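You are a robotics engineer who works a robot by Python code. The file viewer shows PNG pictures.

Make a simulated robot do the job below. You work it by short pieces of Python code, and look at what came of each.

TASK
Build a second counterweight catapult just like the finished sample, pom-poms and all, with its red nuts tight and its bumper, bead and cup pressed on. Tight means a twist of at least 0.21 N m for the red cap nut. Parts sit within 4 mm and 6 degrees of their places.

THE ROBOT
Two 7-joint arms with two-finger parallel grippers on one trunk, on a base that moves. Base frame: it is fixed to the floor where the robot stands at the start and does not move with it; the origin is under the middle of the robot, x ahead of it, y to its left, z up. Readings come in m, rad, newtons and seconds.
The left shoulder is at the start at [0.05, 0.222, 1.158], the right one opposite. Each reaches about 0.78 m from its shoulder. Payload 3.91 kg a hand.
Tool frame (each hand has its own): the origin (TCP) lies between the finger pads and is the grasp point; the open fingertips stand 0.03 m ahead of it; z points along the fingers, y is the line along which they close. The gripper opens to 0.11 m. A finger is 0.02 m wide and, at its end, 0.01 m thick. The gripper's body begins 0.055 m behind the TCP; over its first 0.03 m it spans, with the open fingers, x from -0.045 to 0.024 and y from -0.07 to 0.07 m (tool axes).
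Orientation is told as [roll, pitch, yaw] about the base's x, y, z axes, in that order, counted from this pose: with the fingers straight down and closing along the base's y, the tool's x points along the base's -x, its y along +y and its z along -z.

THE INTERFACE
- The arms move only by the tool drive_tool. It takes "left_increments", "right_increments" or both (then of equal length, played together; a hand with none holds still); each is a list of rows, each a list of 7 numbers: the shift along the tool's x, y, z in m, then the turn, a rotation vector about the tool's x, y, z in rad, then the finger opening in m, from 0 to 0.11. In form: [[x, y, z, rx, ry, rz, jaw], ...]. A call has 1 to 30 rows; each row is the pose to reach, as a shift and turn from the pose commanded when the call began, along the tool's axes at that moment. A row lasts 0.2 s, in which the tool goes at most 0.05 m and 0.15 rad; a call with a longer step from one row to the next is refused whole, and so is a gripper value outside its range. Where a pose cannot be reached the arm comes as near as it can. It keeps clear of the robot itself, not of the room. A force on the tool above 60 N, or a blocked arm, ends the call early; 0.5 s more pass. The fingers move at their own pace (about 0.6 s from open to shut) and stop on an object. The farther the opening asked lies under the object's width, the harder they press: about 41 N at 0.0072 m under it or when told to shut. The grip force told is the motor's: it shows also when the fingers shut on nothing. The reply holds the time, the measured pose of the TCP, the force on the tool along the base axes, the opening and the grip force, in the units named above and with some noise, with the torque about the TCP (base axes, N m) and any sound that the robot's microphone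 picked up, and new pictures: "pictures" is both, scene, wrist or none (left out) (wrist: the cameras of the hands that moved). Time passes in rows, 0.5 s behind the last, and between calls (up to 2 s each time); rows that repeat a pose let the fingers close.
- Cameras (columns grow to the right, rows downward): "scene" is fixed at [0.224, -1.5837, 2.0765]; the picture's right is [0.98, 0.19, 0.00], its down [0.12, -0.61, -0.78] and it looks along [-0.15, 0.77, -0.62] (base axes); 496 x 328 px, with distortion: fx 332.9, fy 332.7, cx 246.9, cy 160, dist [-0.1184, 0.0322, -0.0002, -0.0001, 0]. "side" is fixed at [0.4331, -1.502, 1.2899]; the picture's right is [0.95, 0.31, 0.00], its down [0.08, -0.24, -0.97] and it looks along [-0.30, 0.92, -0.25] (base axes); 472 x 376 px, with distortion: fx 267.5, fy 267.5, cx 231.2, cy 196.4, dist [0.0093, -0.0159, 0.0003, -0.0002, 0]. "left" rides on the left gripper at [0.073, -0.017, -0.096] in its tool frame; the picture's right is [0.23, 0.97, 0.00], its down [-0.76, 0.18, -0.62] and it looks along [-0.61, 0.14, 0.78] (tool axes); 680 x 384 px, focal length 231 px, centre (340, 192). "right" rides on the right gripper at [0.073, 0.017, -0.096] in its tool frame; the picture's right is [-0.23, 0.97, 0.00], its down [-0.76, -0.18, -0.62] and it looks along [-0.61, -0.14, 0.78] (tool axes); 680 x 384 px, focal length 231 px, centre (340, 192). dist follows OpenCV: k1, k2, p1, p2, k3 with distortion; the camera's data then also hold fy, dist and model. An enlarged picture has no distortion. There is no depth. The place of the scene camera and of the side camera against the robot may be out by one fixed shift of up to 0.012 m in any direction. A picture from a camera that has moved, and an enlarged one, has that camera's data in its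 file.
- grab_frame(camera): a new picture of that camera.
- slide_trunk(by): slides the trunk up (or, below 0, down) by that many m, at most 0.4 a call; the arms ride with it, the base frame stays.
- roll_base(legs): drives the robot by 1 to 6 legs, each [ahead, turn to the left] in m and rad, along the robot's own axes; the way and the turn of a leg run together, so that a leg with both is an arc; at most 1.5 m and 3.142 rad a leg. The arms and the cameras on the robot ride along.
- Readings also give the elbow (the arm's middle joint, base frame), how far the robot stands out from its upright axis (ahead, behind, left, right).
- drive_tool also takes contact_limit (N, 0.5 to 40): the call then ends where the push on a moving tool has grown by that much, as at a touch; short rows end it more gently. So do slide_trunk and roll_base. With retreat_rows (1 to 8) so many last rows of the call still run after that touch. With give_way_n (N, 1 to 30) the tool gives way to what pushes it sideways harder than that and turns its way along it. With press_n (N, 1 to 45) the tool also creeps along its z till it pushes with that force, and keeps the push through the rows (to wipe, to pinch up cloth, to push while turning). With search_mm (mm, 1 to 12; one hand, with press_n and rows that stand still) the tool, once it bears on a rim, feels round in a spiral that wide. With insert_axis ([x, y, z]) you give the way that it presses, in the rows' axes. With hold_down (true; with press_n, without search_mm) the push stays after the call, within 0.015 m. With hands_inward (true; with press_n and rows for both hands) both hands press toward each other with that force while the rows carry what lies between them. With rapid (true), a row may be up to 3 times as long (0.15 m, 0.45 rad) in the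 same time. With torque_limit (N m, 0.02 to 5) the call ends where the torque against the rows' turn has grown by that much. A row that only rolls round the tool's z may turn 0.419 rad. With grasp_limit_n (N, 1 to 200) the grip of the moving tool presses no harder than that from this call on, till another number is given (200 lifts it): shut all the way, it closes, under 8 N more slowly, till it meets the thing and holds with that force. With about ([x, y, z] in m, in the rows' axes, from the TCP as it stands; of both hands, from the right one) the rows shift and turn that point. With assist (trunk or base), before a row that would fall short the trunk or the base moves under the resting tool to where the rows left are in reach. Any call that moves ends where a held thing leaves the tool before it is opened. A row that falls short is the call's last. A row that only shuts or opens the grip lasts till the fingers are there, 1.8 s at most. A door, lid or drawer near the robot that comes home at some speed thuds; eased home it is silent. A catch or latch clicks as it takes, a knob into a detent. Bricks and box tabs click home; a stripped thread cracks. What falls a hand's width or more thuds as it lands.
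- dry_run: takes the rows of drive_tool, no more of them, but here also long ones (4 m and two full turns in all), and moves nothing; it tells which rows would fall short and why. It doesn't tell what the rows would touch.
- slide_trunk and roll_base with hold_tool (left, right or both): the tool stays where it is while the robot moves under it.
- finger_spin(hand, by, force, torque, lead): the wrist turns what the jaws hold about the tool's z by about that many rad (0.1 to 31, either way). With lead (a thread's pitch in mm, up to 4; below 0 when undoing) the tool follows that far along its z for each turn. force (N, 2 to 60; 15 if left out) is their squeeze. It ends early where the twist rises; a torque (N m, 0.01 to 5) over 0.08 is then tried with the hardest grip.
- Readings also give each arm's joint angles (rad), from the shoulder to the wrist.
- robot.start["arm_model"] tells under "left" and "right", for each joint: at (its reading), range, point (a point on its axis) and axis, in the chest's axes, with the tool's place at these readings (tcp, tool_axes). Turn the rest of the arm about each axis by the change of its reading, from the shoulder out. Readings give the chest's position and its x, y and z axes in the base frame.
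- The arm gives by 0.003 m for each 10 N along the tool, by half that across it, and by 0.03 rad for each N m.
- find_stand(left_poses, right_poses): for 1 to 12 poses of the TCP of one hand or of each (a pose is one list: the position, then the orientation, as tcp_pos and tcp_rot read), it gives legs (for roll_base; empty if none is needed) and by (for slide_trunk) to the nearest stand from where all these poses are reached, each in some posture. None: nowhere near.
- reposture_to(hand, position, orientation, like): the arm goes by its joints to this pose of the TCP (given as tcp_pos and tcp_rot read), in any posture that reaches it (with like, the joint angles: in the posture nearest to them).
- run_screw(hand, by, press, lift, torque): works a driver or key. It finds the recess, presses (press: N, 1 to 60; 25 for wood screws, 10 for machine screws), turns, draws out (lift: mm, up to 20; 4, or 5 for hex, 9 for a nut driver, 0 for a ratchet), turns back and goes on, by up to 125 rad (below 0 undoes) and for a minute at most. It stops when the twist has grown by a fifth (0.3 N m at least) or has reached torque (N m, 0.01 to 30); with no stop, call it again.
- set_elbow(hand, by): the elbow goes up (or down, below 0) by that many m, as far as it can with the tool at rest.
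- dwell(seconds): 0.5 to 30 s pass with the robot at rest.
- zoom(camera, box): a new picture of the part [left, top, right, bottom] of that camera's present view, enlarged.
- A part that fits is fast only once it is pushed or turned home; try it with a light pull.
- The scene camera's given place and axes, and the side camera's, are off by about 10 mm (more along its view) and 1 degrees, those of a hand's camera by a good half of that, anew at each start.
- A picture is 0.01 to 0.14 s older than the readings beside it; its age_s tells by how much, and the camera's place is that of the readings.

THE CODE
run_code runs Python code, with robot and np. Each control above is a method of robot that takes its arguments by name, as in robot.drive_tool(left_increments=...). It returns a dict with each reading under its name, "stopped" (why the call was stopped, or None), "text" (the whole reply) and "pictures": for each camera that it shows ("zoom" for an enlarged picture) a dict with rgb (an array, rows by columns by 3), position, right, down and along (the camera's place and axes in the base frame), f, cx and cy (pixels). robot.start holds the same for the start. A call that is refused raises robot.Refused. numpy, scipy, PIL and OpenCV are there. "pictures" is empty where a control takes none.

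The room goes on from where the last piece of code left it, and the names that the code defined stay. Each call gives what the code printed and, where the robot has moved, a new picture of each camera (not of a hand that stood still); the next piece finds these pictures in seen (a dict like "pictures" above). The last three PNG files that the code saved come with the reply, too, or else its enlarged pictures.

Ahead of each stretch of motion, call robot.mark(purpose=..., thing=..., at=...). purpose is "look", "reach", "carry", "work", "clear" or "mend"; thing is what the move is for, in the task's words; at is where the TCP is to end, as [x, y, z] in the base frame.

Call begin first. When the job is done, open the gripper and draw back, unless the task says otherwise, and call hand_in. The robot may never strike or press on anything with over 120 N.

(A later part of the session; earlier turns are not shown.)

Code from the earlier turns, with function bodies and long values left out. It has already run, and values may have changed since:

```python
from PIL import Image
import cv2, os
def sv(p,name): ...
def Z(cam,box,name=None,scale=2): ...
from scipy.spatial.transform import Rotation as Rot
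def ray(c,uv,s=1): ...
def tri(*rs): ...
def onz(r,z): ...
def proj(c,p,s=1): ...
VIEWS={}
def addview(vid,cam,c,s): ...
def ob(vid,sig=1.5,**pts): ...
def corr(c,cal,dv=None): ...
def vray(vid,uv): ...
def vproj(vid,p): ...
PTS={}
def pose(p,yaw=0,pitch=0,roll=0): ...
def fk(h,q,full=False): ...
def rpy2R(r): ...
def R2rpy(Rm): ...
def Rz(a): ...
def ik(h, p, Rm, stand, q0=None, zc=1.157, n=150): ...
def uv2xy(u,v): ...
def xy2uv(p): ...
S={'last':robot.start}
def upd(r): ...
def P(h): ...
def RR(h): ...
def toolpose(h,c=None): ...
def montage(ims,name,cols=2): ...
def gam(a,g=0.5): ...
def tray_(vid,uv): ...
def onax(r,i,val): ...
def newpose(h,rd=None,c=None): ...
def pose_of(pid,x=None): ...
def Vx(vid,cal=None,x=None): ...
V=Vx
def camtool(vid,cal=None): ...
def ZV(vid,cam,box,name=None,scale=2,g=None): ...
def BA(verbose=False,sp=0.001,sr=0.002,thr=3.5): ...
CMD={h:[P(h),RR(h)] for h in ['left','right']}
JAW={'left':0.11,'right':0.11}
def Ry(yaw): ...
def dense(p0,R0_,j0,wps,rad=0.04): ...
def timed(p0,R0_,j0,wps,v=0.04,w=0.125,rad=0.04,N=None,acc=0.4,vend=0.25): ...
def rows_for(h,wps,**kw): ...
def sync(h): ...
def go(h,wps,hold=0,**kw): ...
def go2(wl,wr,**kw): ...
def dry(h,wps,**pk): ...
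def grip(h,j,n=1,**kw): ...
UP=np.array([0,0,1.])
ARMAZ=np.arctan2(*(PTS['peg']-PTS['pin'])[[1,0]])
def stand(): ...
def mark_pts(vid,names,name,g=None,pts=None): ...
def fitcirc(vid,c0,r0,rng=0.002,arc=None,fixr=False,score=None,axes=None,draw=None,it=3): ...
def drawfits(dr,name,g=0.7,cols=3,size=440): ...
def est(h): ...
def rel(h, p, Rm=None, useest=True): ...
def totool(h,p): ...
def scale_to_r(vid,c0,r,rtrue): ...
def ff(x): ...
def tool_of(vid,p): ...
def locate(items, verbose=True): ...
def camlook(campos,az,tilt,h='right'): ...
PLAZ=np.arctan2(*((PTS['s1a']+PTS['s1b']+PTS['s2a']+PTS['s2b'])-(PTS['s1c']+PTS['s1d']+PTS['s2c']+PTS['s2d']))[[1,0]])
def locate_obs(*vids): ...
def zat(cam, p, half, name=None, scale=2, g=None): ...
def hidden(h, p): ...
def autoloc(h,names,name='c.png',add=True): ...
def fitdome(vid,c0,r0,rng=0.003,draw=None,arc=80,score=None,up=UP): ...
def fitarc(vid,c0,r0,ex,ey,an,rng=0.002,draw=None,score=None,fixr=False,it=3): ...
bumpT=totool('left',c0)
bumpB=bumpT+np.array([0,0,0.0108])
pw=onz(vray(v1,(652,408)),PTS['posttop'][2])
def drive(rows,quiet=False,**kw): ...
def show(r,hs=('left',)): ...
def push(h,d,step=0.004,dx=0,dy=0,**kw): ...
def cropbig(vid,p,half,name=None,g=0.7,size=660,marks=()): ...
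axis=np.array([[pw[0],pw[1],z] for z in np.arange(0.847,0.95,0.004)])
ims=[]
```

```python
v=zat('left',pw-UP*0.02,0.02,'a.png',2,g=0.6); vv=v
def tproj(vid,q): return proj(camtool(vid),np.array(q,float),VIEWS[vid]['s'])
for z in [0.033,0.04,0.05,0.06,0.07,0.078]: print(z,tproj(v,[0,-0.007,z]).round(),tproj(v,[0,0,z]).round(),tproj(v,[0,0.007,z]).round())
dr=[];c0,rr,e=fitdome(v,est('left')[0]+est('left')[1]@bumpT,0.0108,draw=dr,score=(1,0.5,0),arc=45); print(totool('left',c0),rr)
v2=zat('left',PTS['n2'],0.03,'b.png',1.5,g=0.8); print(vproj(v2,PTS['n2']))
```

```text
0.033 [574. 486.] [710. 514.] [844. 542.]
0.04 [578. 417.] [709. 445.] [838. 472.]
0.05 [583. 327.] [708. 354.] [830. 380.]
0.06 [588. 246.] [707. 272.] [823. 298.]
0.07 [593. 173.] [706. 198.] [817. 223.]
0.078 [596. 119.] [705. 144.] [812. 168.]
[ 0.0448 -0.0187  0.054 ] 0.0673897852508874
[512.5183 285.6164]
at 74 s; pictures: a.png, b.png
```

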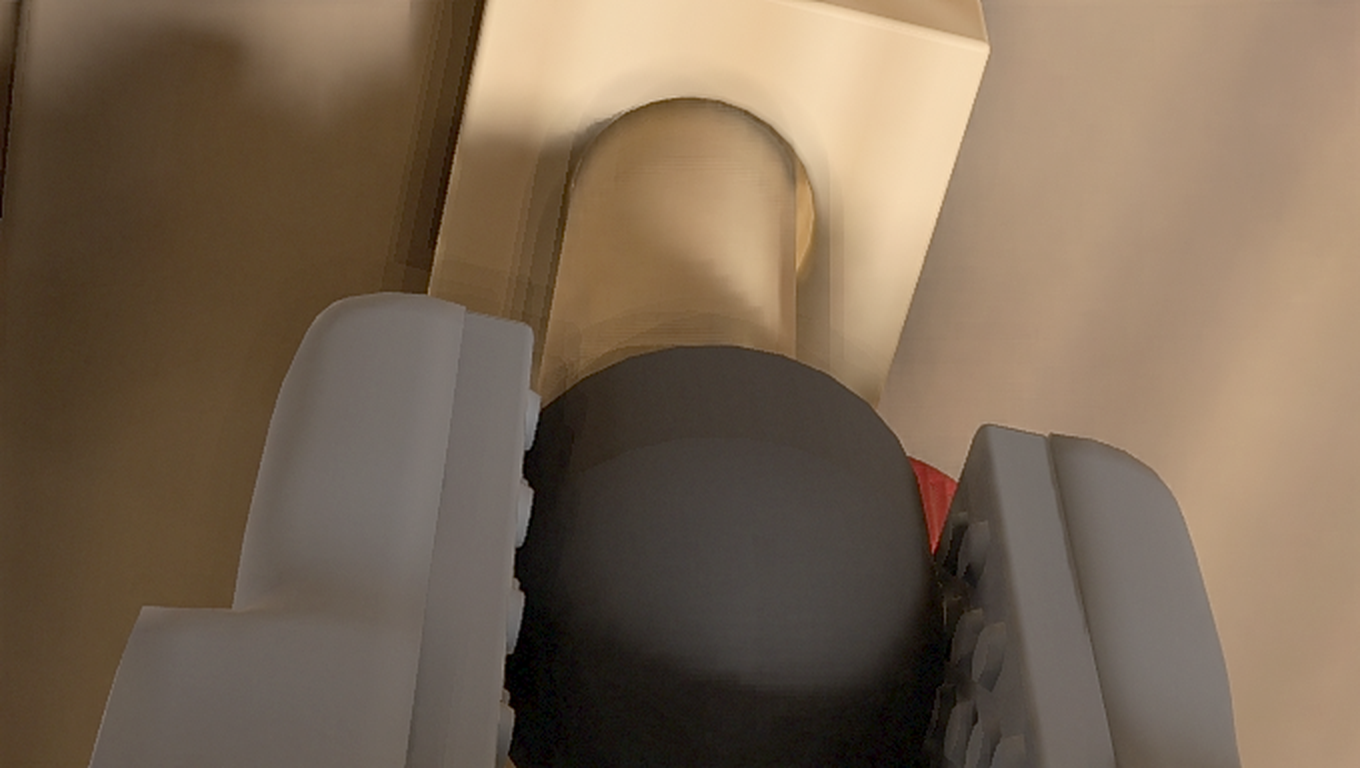

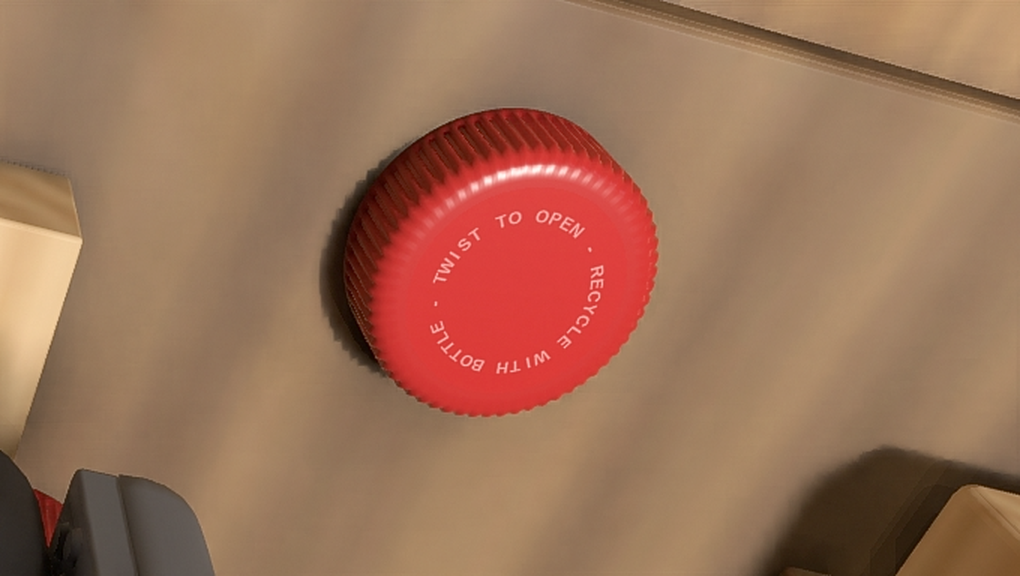

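```python
print(CMD['left'][0],R2rpy(CMD['left'][1]))
robot.mark(purpose='mend',thing='bumper',at=[0.799,0.047,0.966])
Qn=Ry(ARMAZ); p0=CMD['left'][0].copy(); ph=np.array([p0[0]+0.001,p0[1]+0.001,0.9675])
r=go('left',[(ph+UP*0.010,Qn),(ph,Qn)],v=0.012,rad=0.0005,hold=1)
v1=zat('left',pw,0.02,'a.png',2,g=0.7); print(vproj(v1,pw))
v2=zat('left',PTS['n2'],0.03,'b.png',1.5,g=0.8); print(vproj(v2,PTS['n2']))
ims=[]
for cam in ['side','scene']:
    v=zat(cam,pw,0.01); ims.append(cropbig(v,pw+UP*0.005,0.05,size=550,marks=[(axis,(0,255,0))]))
montage(ims,'c.png',2)
```

```text
[0.7987 0.0467 0.9333] [-0.001   0.0048  1.8348]
t 75.8 stopped None
  left [0.7987 0.0473 0.9624] [0.    0.004 1.832] F [-0.4, 0.4, 0.1] T [0.01, 0.03, -0.01] w 0.0204 g 24.1 q [1.539, 1.147, -1.653, 1.223, -1.545, 1.461, -0.77]
  meas-cmd [-1.  -0.4 -5.1] [-3.9 -1.  -2.9] chest z 1.1886
[678.1108 387.5485]
[510.8137 289.3784]
at 76 s; pictures: scene, left, side, a.png, b.png, c.png
```

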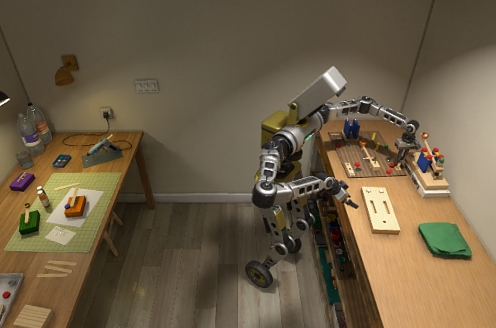

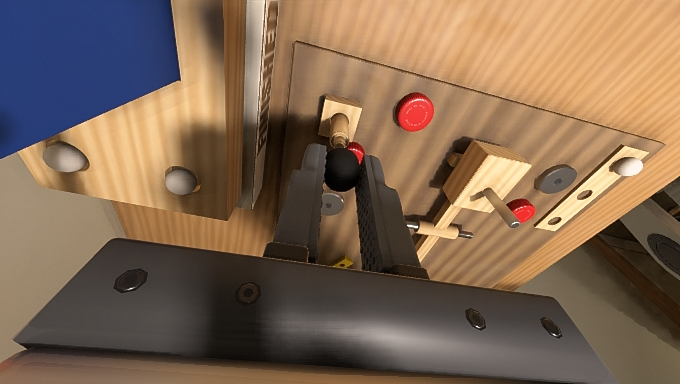

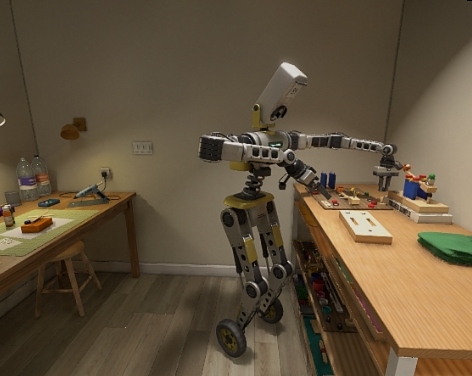

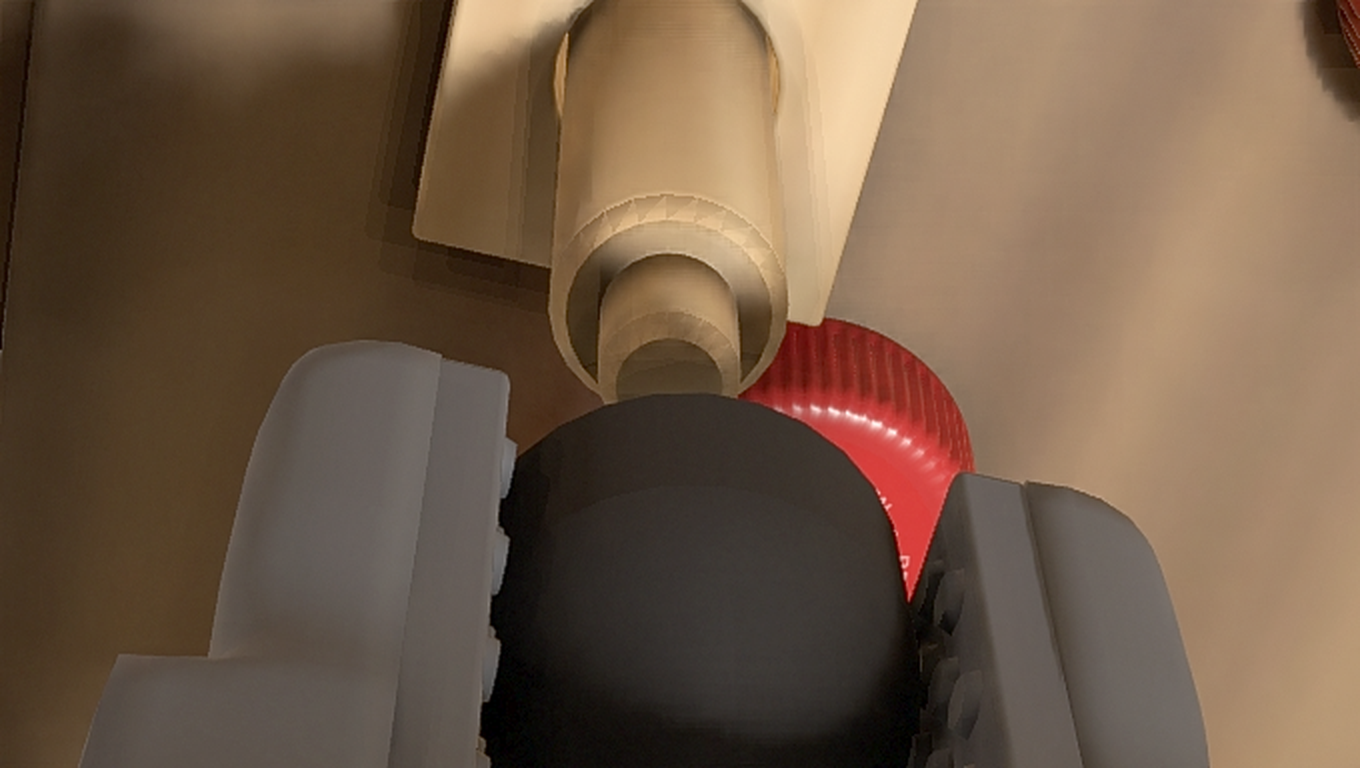

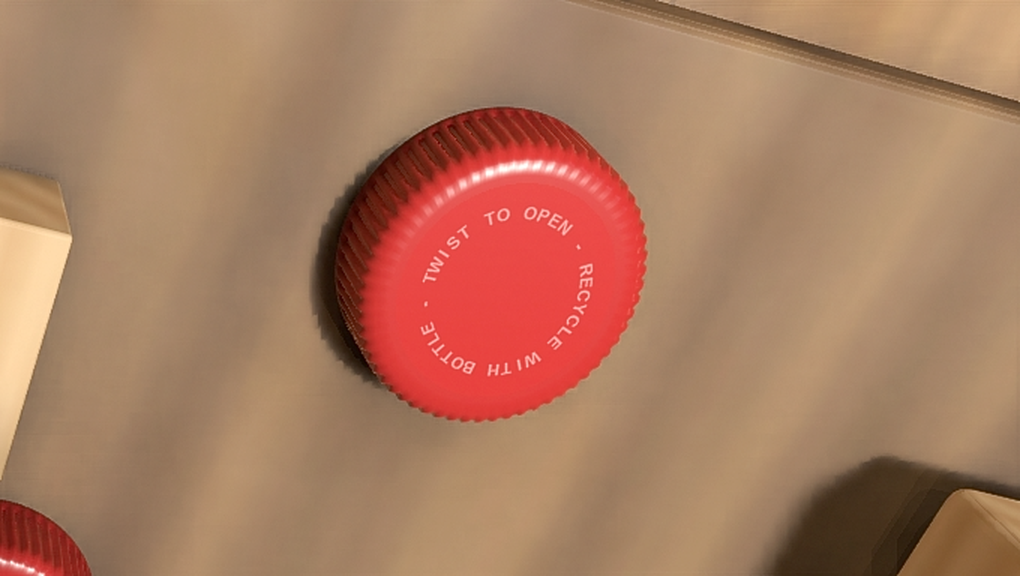

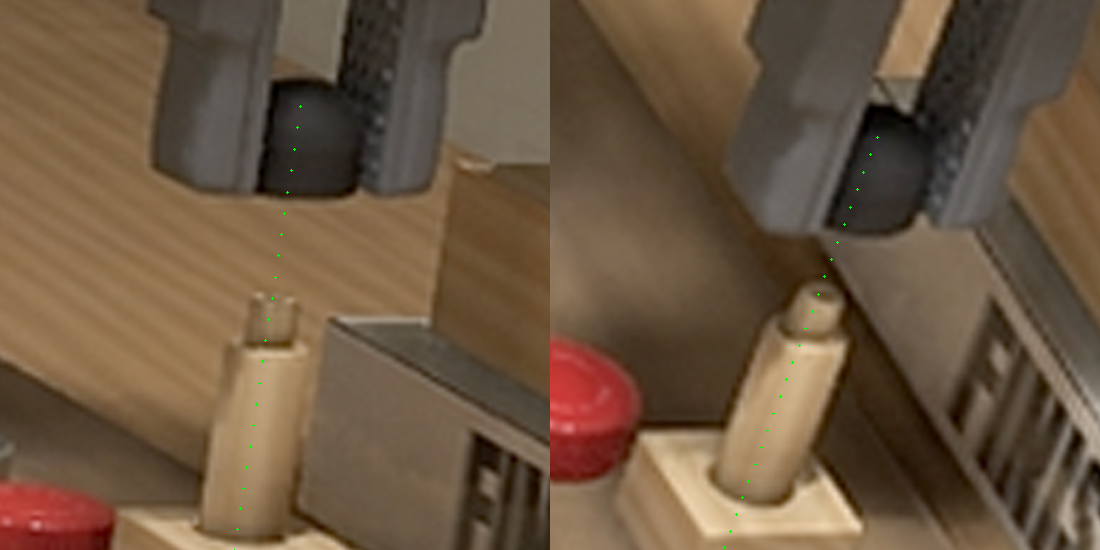

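```python
locate([(v1,'posttop',np.array([670,384.])),(v2,'n2',np.array([507,291.]))])
pw=onz(vray(v1,(670,384)),PTS['posttop'][2]); print(pw,totool('left',pw))
pe,Re=est('left'); print(pe,R2rpy(Re))
dr=[]
# bumper: near edge of its bottom rim and far edge of its dome
c0,rr,e=fitcirc(v1,pe+Re@bumpB,0.0108,arc=(150,210),fixr=True,draw=dr); print('bottom',totool('left',c0),rr,e)
v3=zat('left',pe+Re@bumpT,0.02)
d=pe+Re@bumpT-V(v3)['position']; d/=np.linalg.norm(d); ex=UP-d*d[2]; ex/=np.linalg.norm(ex)
c0,rr,e=fitarc(v3,pe+Re@bumpT,0.0108,ex,np.cross(d,ex),np.radians(np.linspace(-40,40,40)),0.0015,dr,fixr=True); print('dome',totool('left',c0),e)
c0,rr,e=fitcirc(v1,pw,0.0030,rng=0.0006,arc=(100,260),draw=dr); print('peg',totool('left',c0),rr,e)
drawfits(dr,'a.png')
```

```text
l32 est-read [-0.5 -0.2  0.2 -0.2 -0.9  0.9] res px [ 0.3  0.8 -0.6 -1.6]
[0.799  0.0473 0.9103] [-0.0002 -0.0007  0.0522]
[0.7982 0.0471 0.9626] [-0.0008  0.0044  1.8329]
bottom [-0.0012  0.0002  0.0327] 0.0108 0.01366093922851913
dome [-0.0006  0.0001  0.0217] 0.02330005900861524
peg [-0.0004 -0.0007  0.0522] 0.0029852655173162237 0.016143397538109124
at 76 s; pictures: a.png
```

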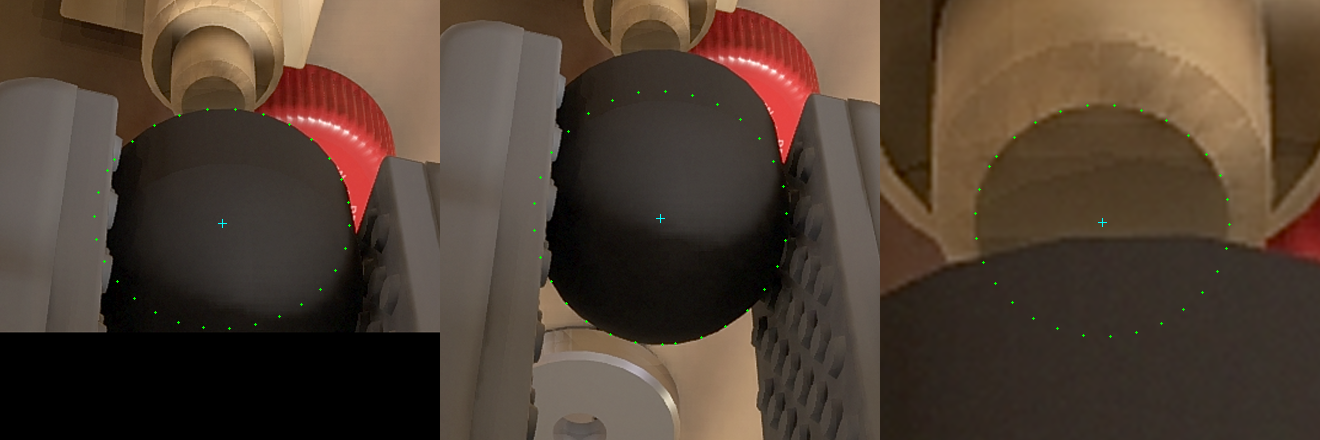

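```python
v4=zat('left',np.array([*pw[:2],0.866]),0.03,'b.png',2,g=0.8); vh0=v4
robot.mark(purpose='carry',thing='bumper',at=[0.799,0.047,0.946])
r=push('left',0.0165,step=0.005,dx=0.0006,dy=-0.0009)
v5=zat('left',np.array([*pw[:2],0.866]),0.03,'a.png',2,g=0.8)
v6=zat('left',PTS['n2'],0.03,'c.png',1.5,g=0.8); print(vproj(v6,PTS['n2']))
```

```text
t 77.1 stopped None
  left [0.8001 0.0484 0.9471] [-0.002  0.004  1.834] F [-0.1, -0.4, -0.4] T [0.0, -0.03, 0.02] w 0.0204 g 25.1 q [1.506, 1.136, -1.656, 1.206, -1.543, 1.422, -0.777]
  meas-cmd [-0.6  1.  -3.9] [-3.3 -3.  -0.9] chest z 1.1886
[513.2025 288.7576]
at 77 s; pictures: scene, left, side, b.png, a.png, c.png
```

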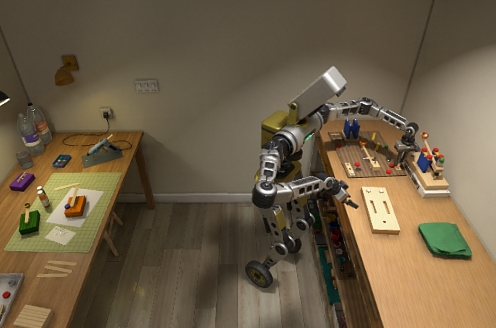

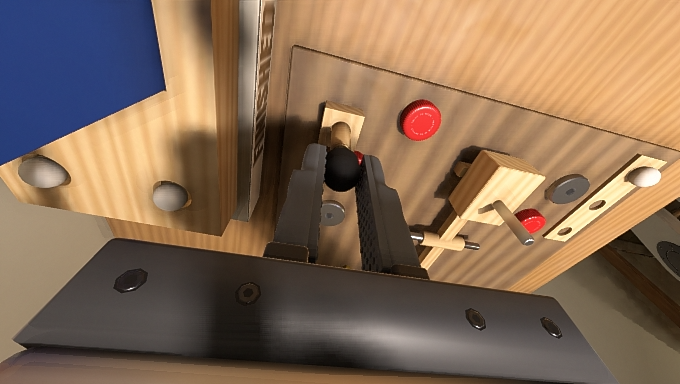

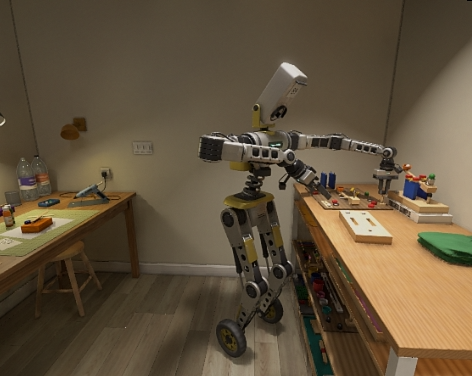

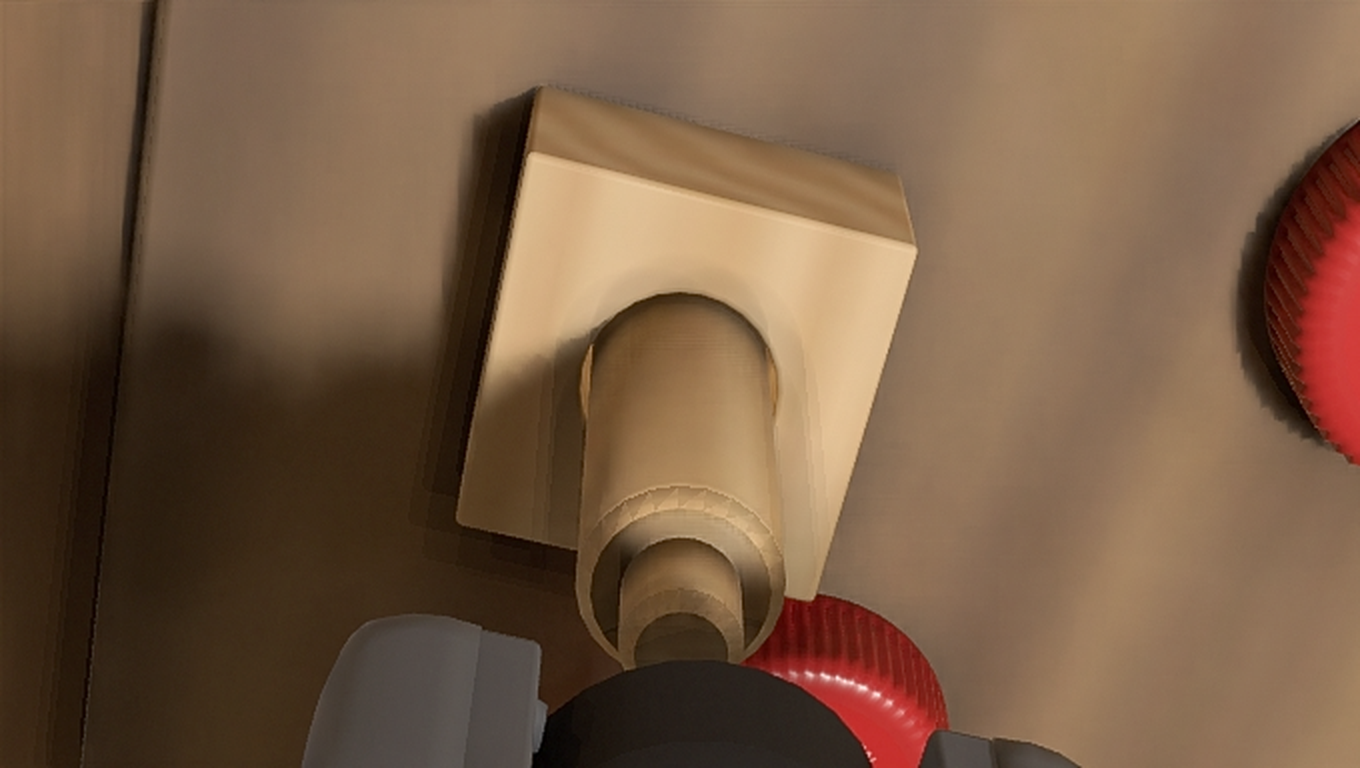

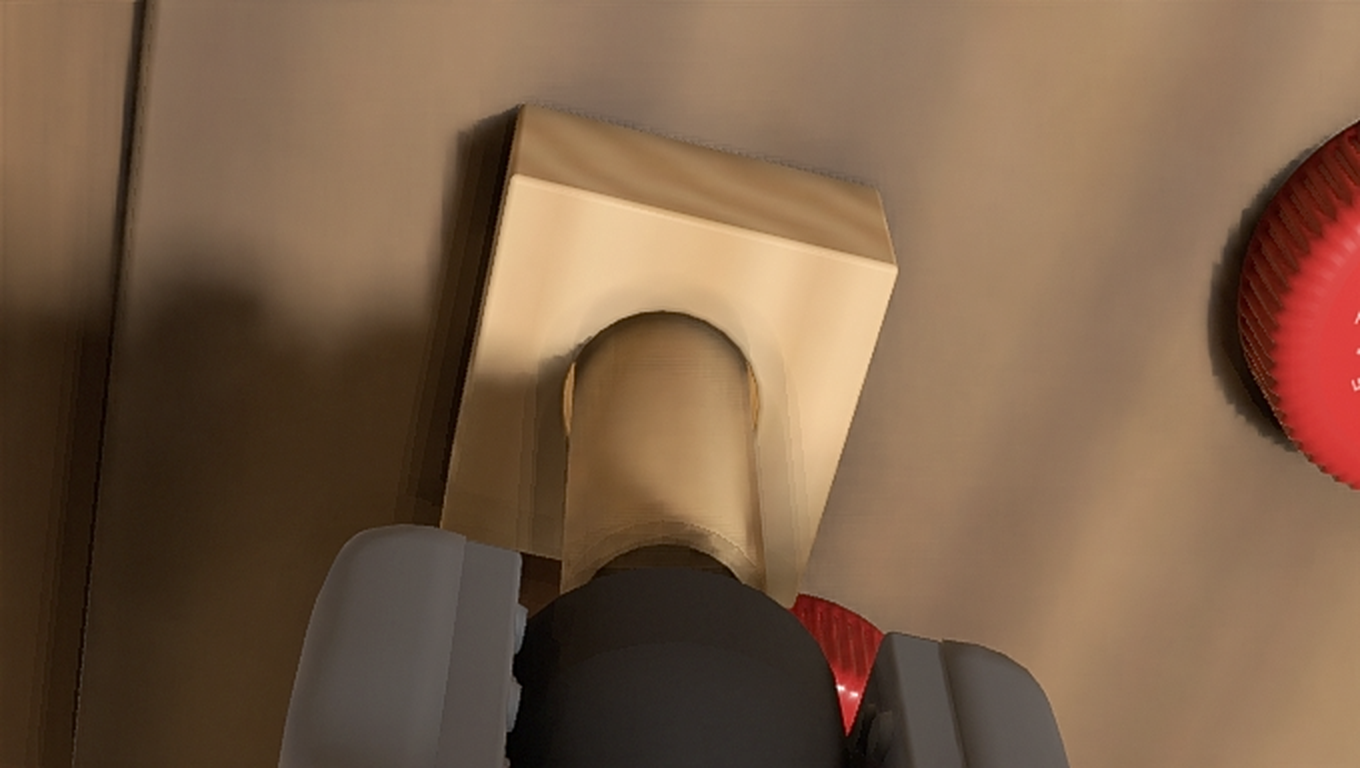

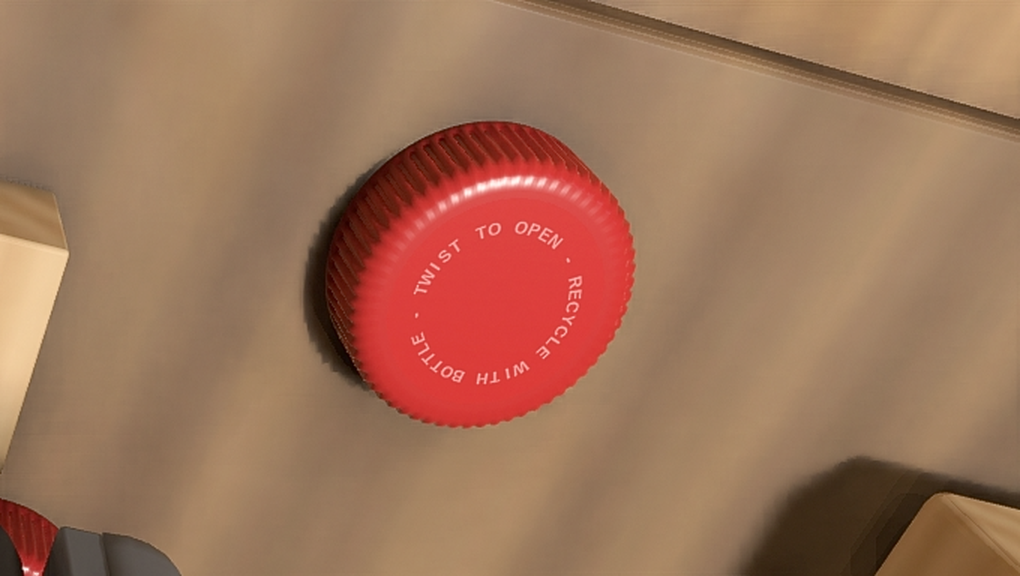

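```python
hb=[onz(vray(vh0,uv),0.8473) for uv in [(540,86),(901,174)]]
ht=[tri(vray(vh0,uv),(b,UP))[0] for b,uv in zip(hb,[(527,153),(918,249)])]; print(hb,ht)
locate([(v5,hb[0],np.array([524,104.])),(v5,hb[1],np.array([879,189.])),(v5,ht[0],np.array([511,176.])),(v5,ht[1],np.array([898,268.])),(v6,'n2',np.array([495,303.]))])
pe,Re=est('left'); print(pe,R2rpy(Re),'peg in tool',totool('left',pw))
```

```text
[array([0.817 , 0.0373, 0.8473]), array([0.7882, 0.0294, 0.8473])] [array([0.8171, 0.0374, 0.865 ]), array([0.7882, 0.0295, 0.8655])]
l33 est-read [-0.7 -2.   0.1 -0.3 -0.1  0.1] res px [-0.7 -0.7  0.2  0.1  0.6 -0.2  0.   1.4  0.  -1. ]
[0.7994 0.0464 0.9472] [-0.0021  0.0043  1.8341] peg in tool [-0.0012  0.0003  0.0369]
at 77 s; pictures: none, as the robot has not moved
```

```python
robot.mark(purpose='work',thing='bumper (press it on the post)',at=[0.799,0.047,0.935])
r=drive({'left':[[0,0,0,0,0,0,0.0]]*5},press_n=20,search_mm=2.5)
v=zat('left',pw-UP*0.02,0.025,'a.png',1.5,g=0.7)
ims=[]
for cam in ['side','scene']:
    v=zat(cam,pw,0.01); ims.append(cropbig(v,pw-UP*0.01,0.05,size=550,marks=[(axis,(0,255,0))]))
montage(ims,'c.png',2)
```

```text
t 79.5 stopped stopped in row 5 (left hand): it sank and bears again, or is held from two sides; the commanded pose is now the measured one
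  left [0.8007 0.0459 0.9326] [ 0.009 -0.007  1.834] F [-1.0, 1.0, 2.8] T [0.02, 0.03, -0.02] w 0.0204 g 24.5 q [1.473, 1.112, -1.658, 1.173, -1.541, 1.405, -0.787]
  >> ['the left tool went since the first touch: [0.0005, -0.0013, -0.0009]', 'heard: snap']
  meas-cmd [0. 0. 0.] [0. 0. 0.] chest z 1.1883
at 80 s; pictures: scene, left, side, a.png, c.png
```

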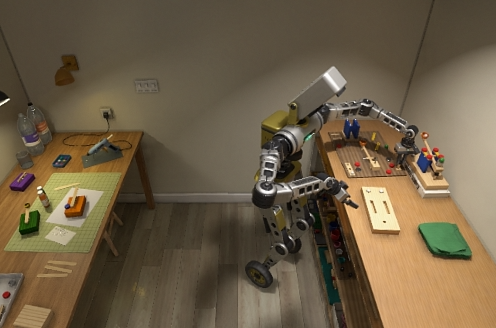

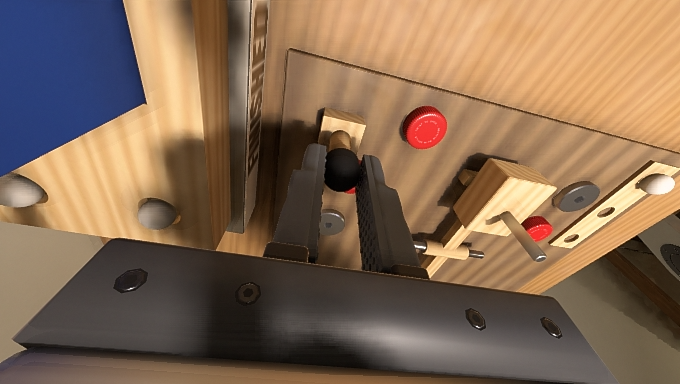

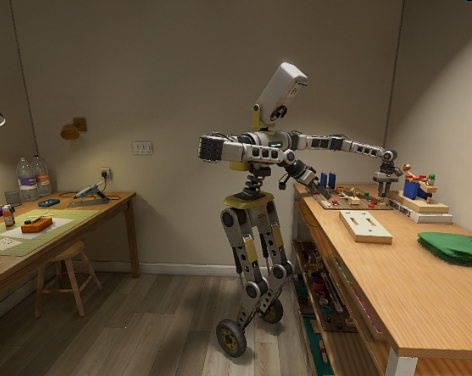

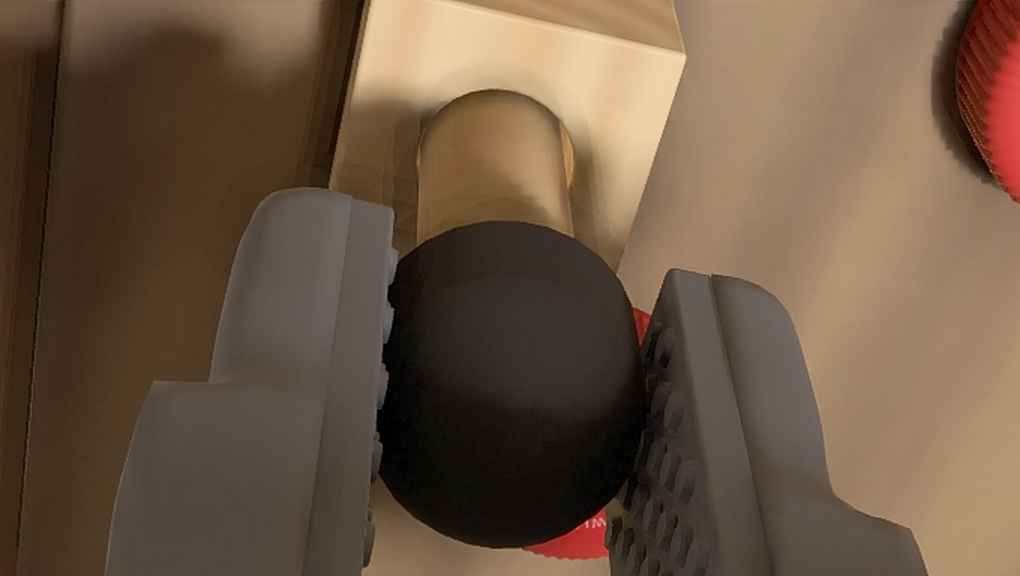

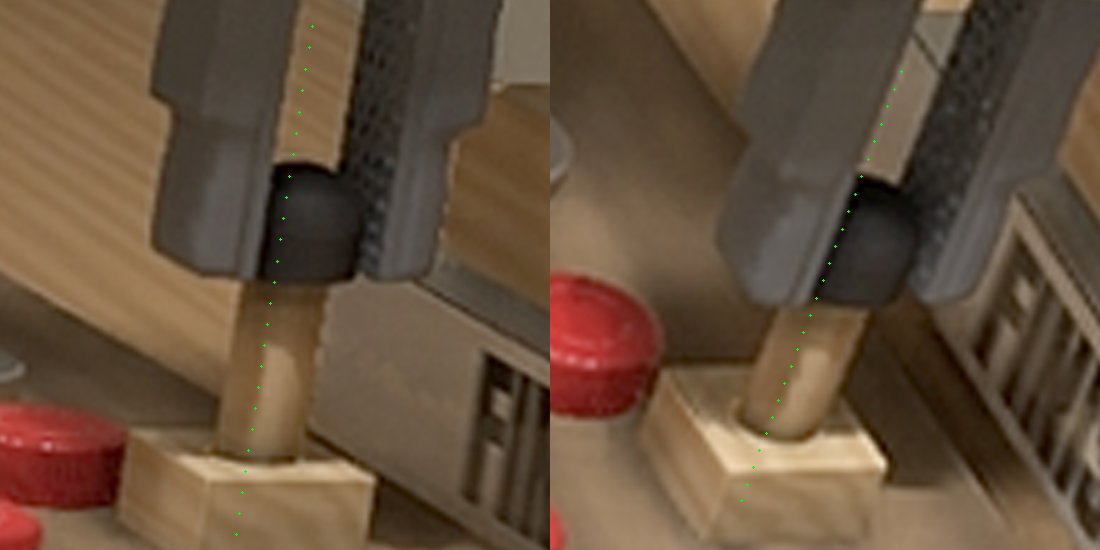

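```python
hl=PTS['hole']; postB=np.array([-0.0008,0,0.0853]); tg=hl+UP*0.012-Ry(PLAZ)@postB
wl=[(CMD['left'][0]+UP*0.075,Ry(ARMAZ)),(tg+UP*0.045,Ry(PLAZ)),(tg,None)]
dry('left',wl,rad=0.025)
robot.mark(purpose='carry',thing='stop post with bumper',at=[hl[0],hl[1],0.94])
r=go('left',[(CMD['left'][0]+UP*0.03,Ry(ARMAZ))],v=0.015,pictures='none')
v=zat('side',pw,0.01); cropbig(v,pw,0.06,'a.png',size=550)
```

```text
17 rows: every row is in reach
t 80.8 stopped None
  left [0.8024 0.0462 0.96  ] [0.    0.    1.832] F [0.6, 0.1, -0.1] T [0.05, 0.01, -0.02] w 0.0204 g 24.4 q [1.524, 1.136, -1.635, 1.206, -1.55, 1.464, -0.777]
  meas-cmd [ 1.7  0.3 -2.6] [ 0.   0.  -2.9] chest z 1.1886
at 81 s; pictures: scene, left, side, a.png
```

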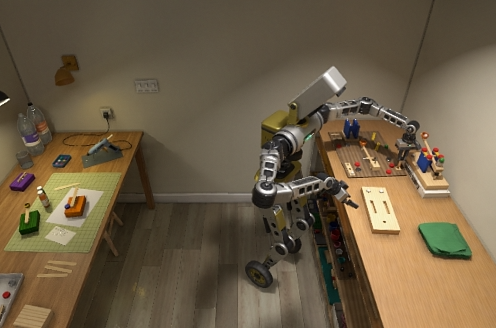

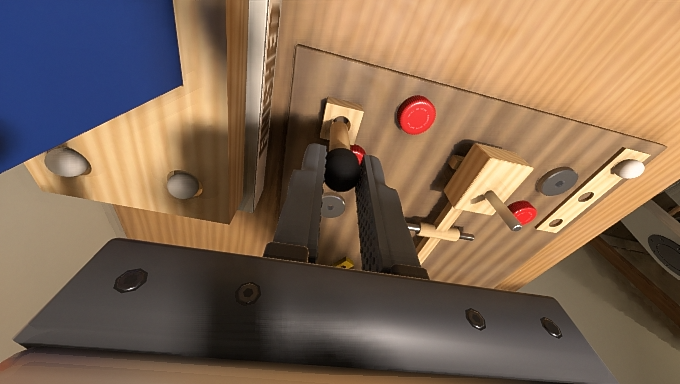

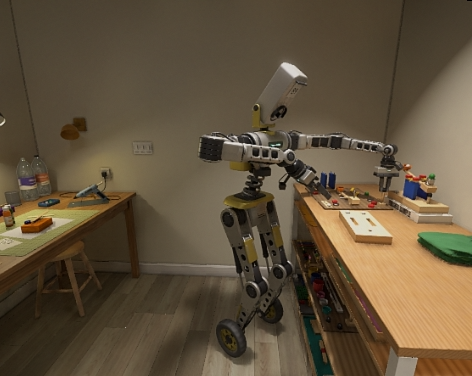

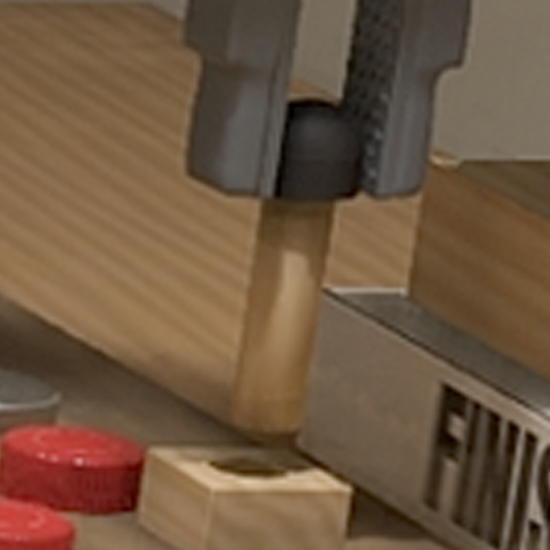

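```python
tg=hl+UP*0.010-Ry(PLAZ)@postB+np.array([-0.001,0,0.002])
r=go('left',[(CMD['left'][0]+UP*0.05+np.array([-0.01,-0.02,0]),None),(tg+UP*0.05,Ry(PLAZ)),(tg,None)],rad=0.02,hold=1)
v1=zat('left',hl,0.03,'a.png',2,g=0.9); print(vproj(v1,hl))
v2=zat('right',hl+UP*0.025,0.05,'b.png',2,g=0.9); print(vproj(v2,hl))
v3=zat('right',(PTS['s1a']+PTS['s2c'])/2,0.07); mark_pts(v3,PTS,'c.png')
```

```text
t 84.6 stopped None
  left [ 0.6676 -0.4124  0.9727] [-0.003  0.006  1.708] F [0.2, -0.5, -0.6] T [-0.01, -0.05, 0.03] w 0.0204 g 24.5 q [1.534, 0.003, -1.606, 0.791, -1.576, 1.513, -0.182]
  meas-cmd [-0.4  1.  -0.1] [-5.5 -3.8  2. ] chest z 1.1884
[677.4957 380.8082]
[653.7181 203.6266]
v36 {'c2': (1206, 505), 'd1': (1339, 259), 'd2': (1140, 448), 'hole': (126, 407), 's1a': (1006, 246), 's1b': (965, 299), 's1c': (463, 315), 's1d': (480, 259), 's2a': (857, 443), 's2b': (827, 482), 's2c': (405, 505), 's2d': (415, 466), 't2': (1299, 638)}
at 85 s; pictures: scene, left, side, a.png, b.png, c.png
```

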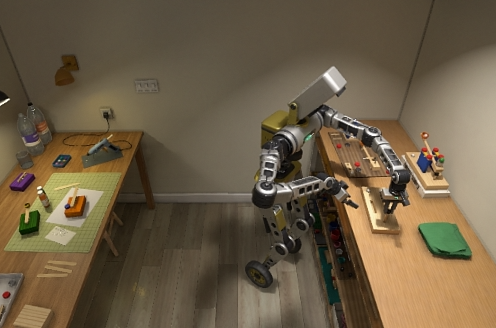

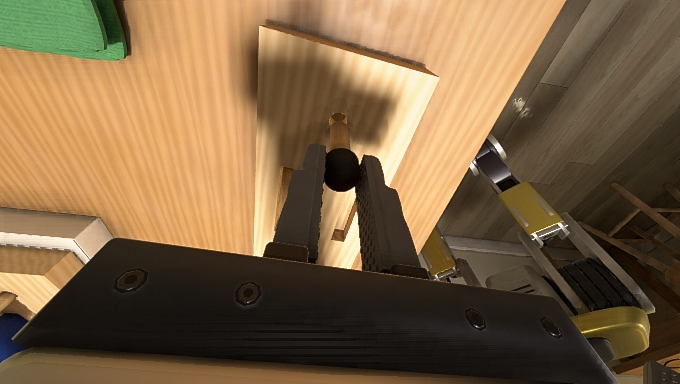

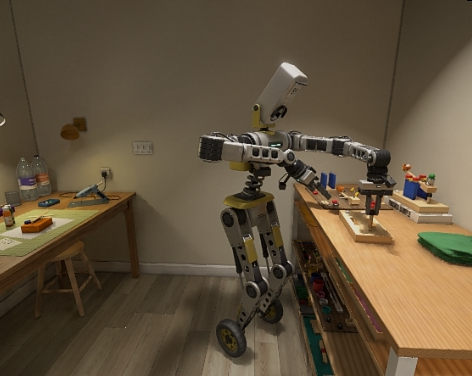

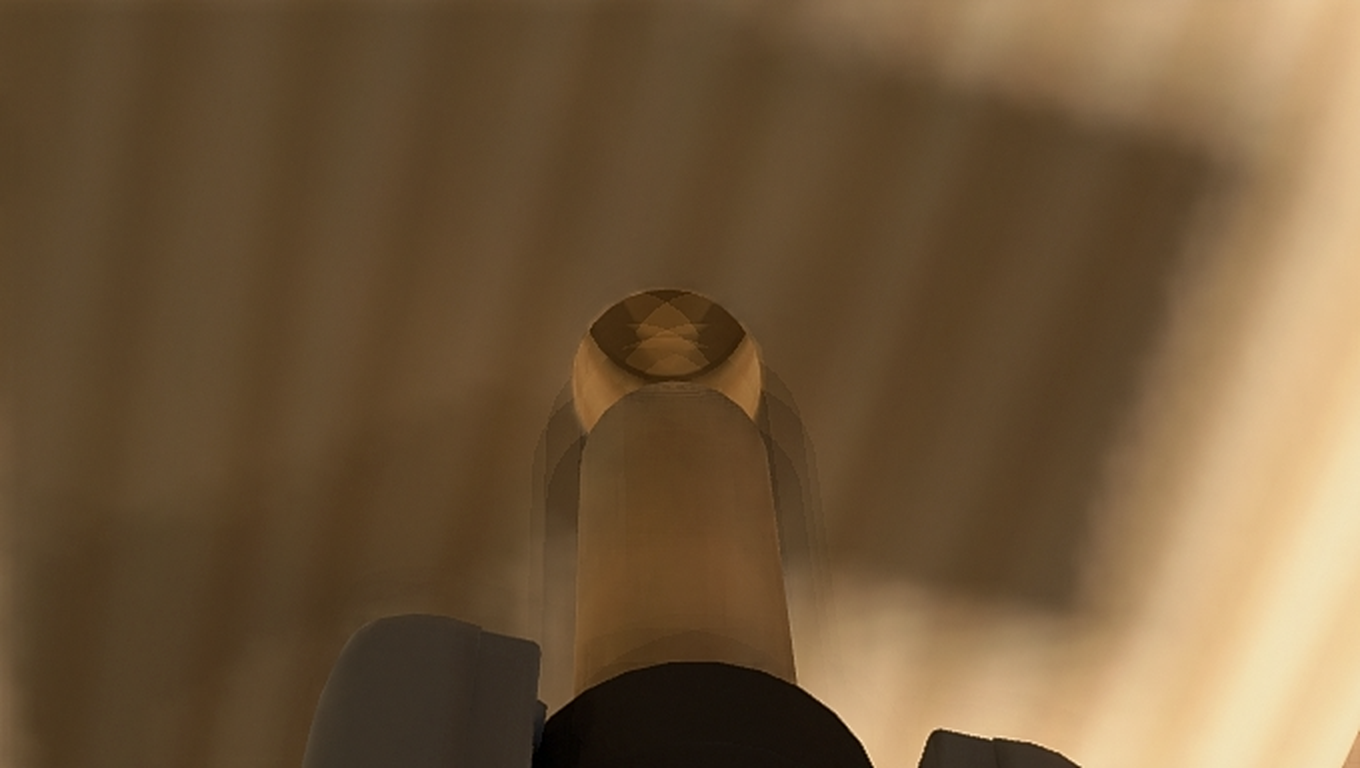

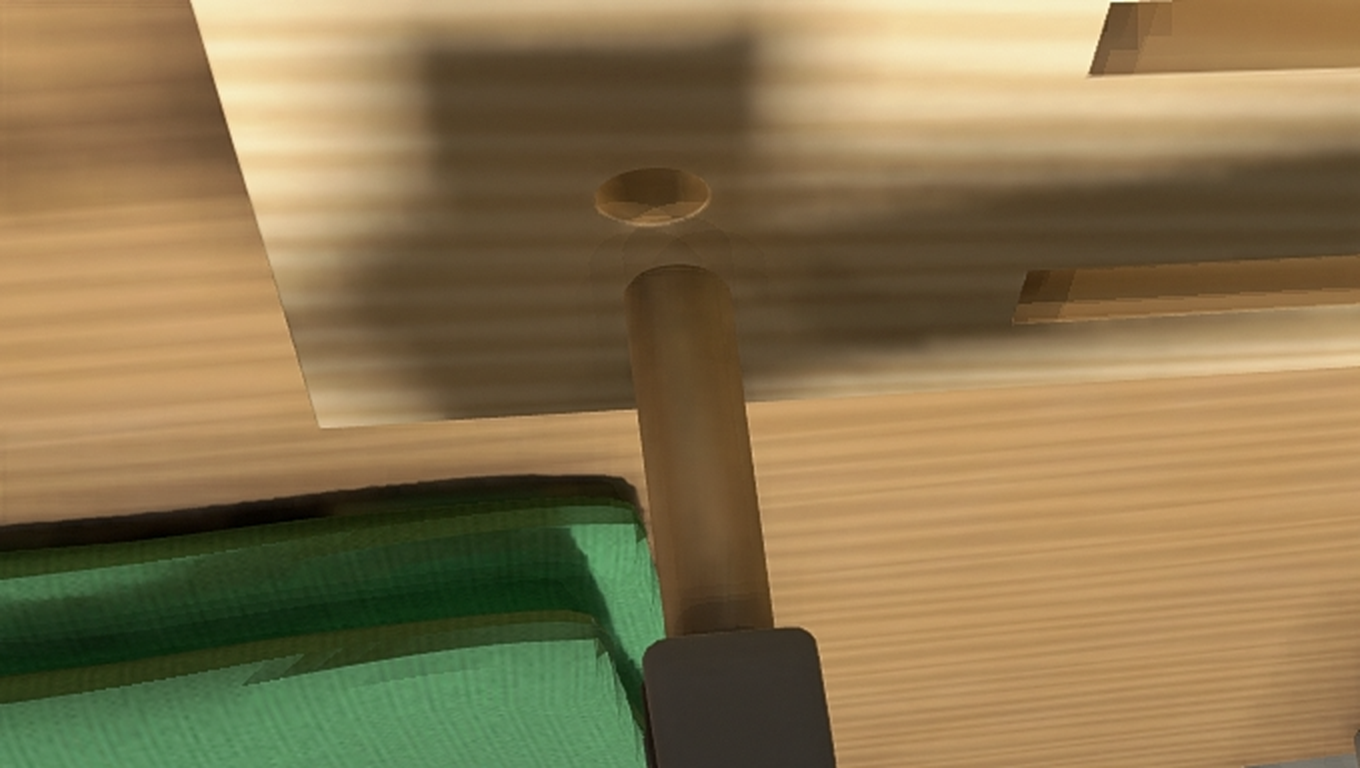

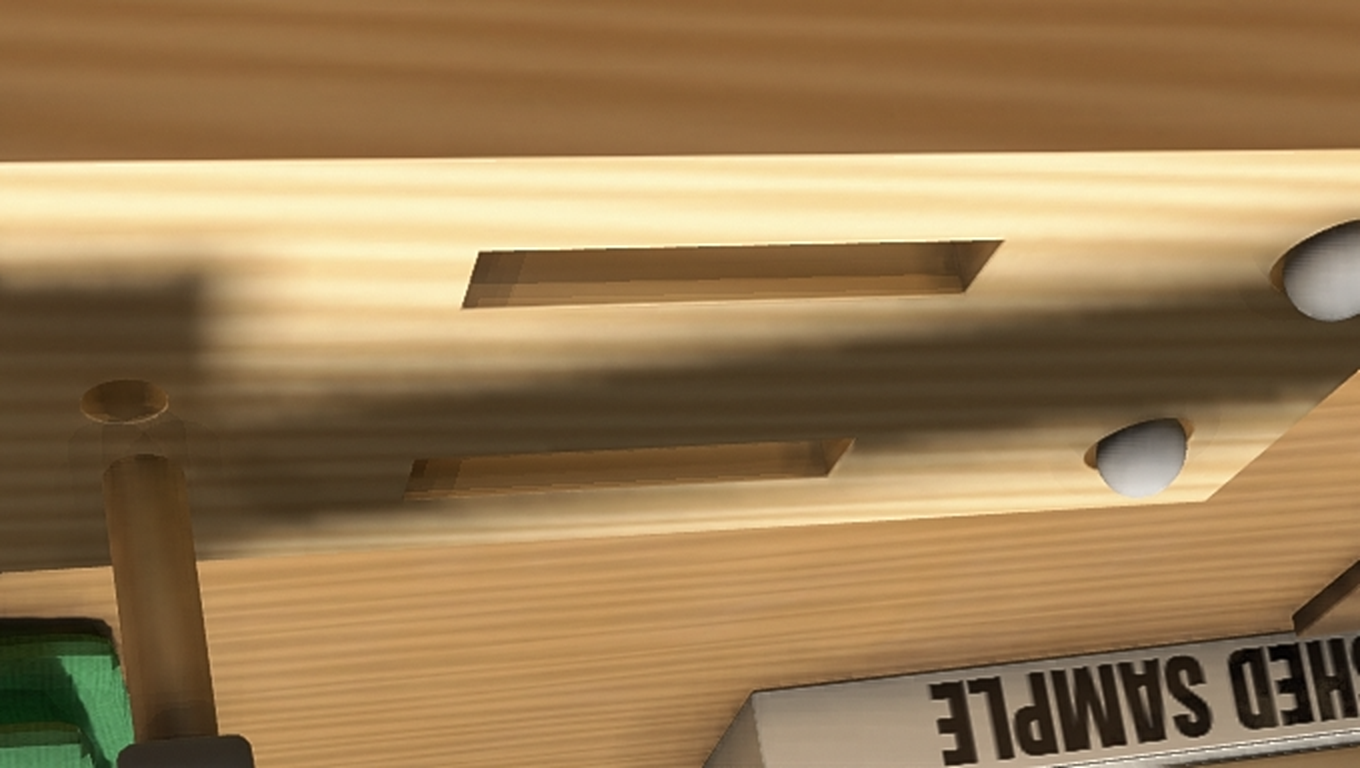

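```python
ob(v3,sig=2,c2=(1207,500),s1a=(1005,239),s1b=(965,293),s1c=(462,308),s1d=(479,252),s2a=(856,437),s2b=(827,477),s2c=(403,499),s2d=(413,460))
ob(v2,sig=2,hole=(653,197),c3=(319,428)); locate_obs(v2,v3)
dr=[]; c0,rr,e=fitcirc(v1,onz(vray(v1,(668,380)),hl[2]),0.0075,rng=0.0008,arc=(80,280),draw=dr); print(c0,rr,e); ob(v1,sig=2,hole=vproj(v1,c0))
v4=zat('left',(PTS['c3']+PTS['c4'])/2,0.05); mark_pts(v4,['c3','c4'],'a.png')
def plane(vid,a,b):
    o,d1=vray(vid,a); _,d2=vray(vid,b); n=np.cross(d1,d2); n/=np.linalg.norm(n); return n,n@o
def line_at(pl1,pl2,z):
    A=np.array([pl1[0],pl2[0],UP]); return np.linalg.solve(A,[pl1[1],pl2[1],z])
locate_obs(v1)
A=plane(v1,(675,450),(686,680)); B=plane(v2,(679.5,300),(719,620))
for z in [0.8755,0.888,0.935]: print(z,(line_at(A,B,z)-hl)*1e3)
```

```text
r36 est-read [ 0.2  0.2  0.8 -0.  -0.6 -0.5] res px [-0.9 -0.2  0.3  0.4 -0.7 -0.1  0.4  0.5 -0.1 -0.2  0.3  0.7 -0.  -0.6  0.9  0.2  1.6  0.2 -0.8 -1.3 -0.4  1. ]
[ 0.6696 -0.4121  0.8755] 0.007354210188153461 0.022513952489613003
v37 {'c3': (173, 136), 'c4': (1134, 410)}
l35 est-read [-0.7 -0.5 -0.1 -0.1  0.1 -0. ] res px [ 0.1 -0. ]
0.8755 [-1.2059  1.647   0.0214]
0.888 [-1.3174  1.2782 12.5214]
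0.935 [-1.7365 -0.1087 59.5214]
at 85 s; pictures: a.png
```

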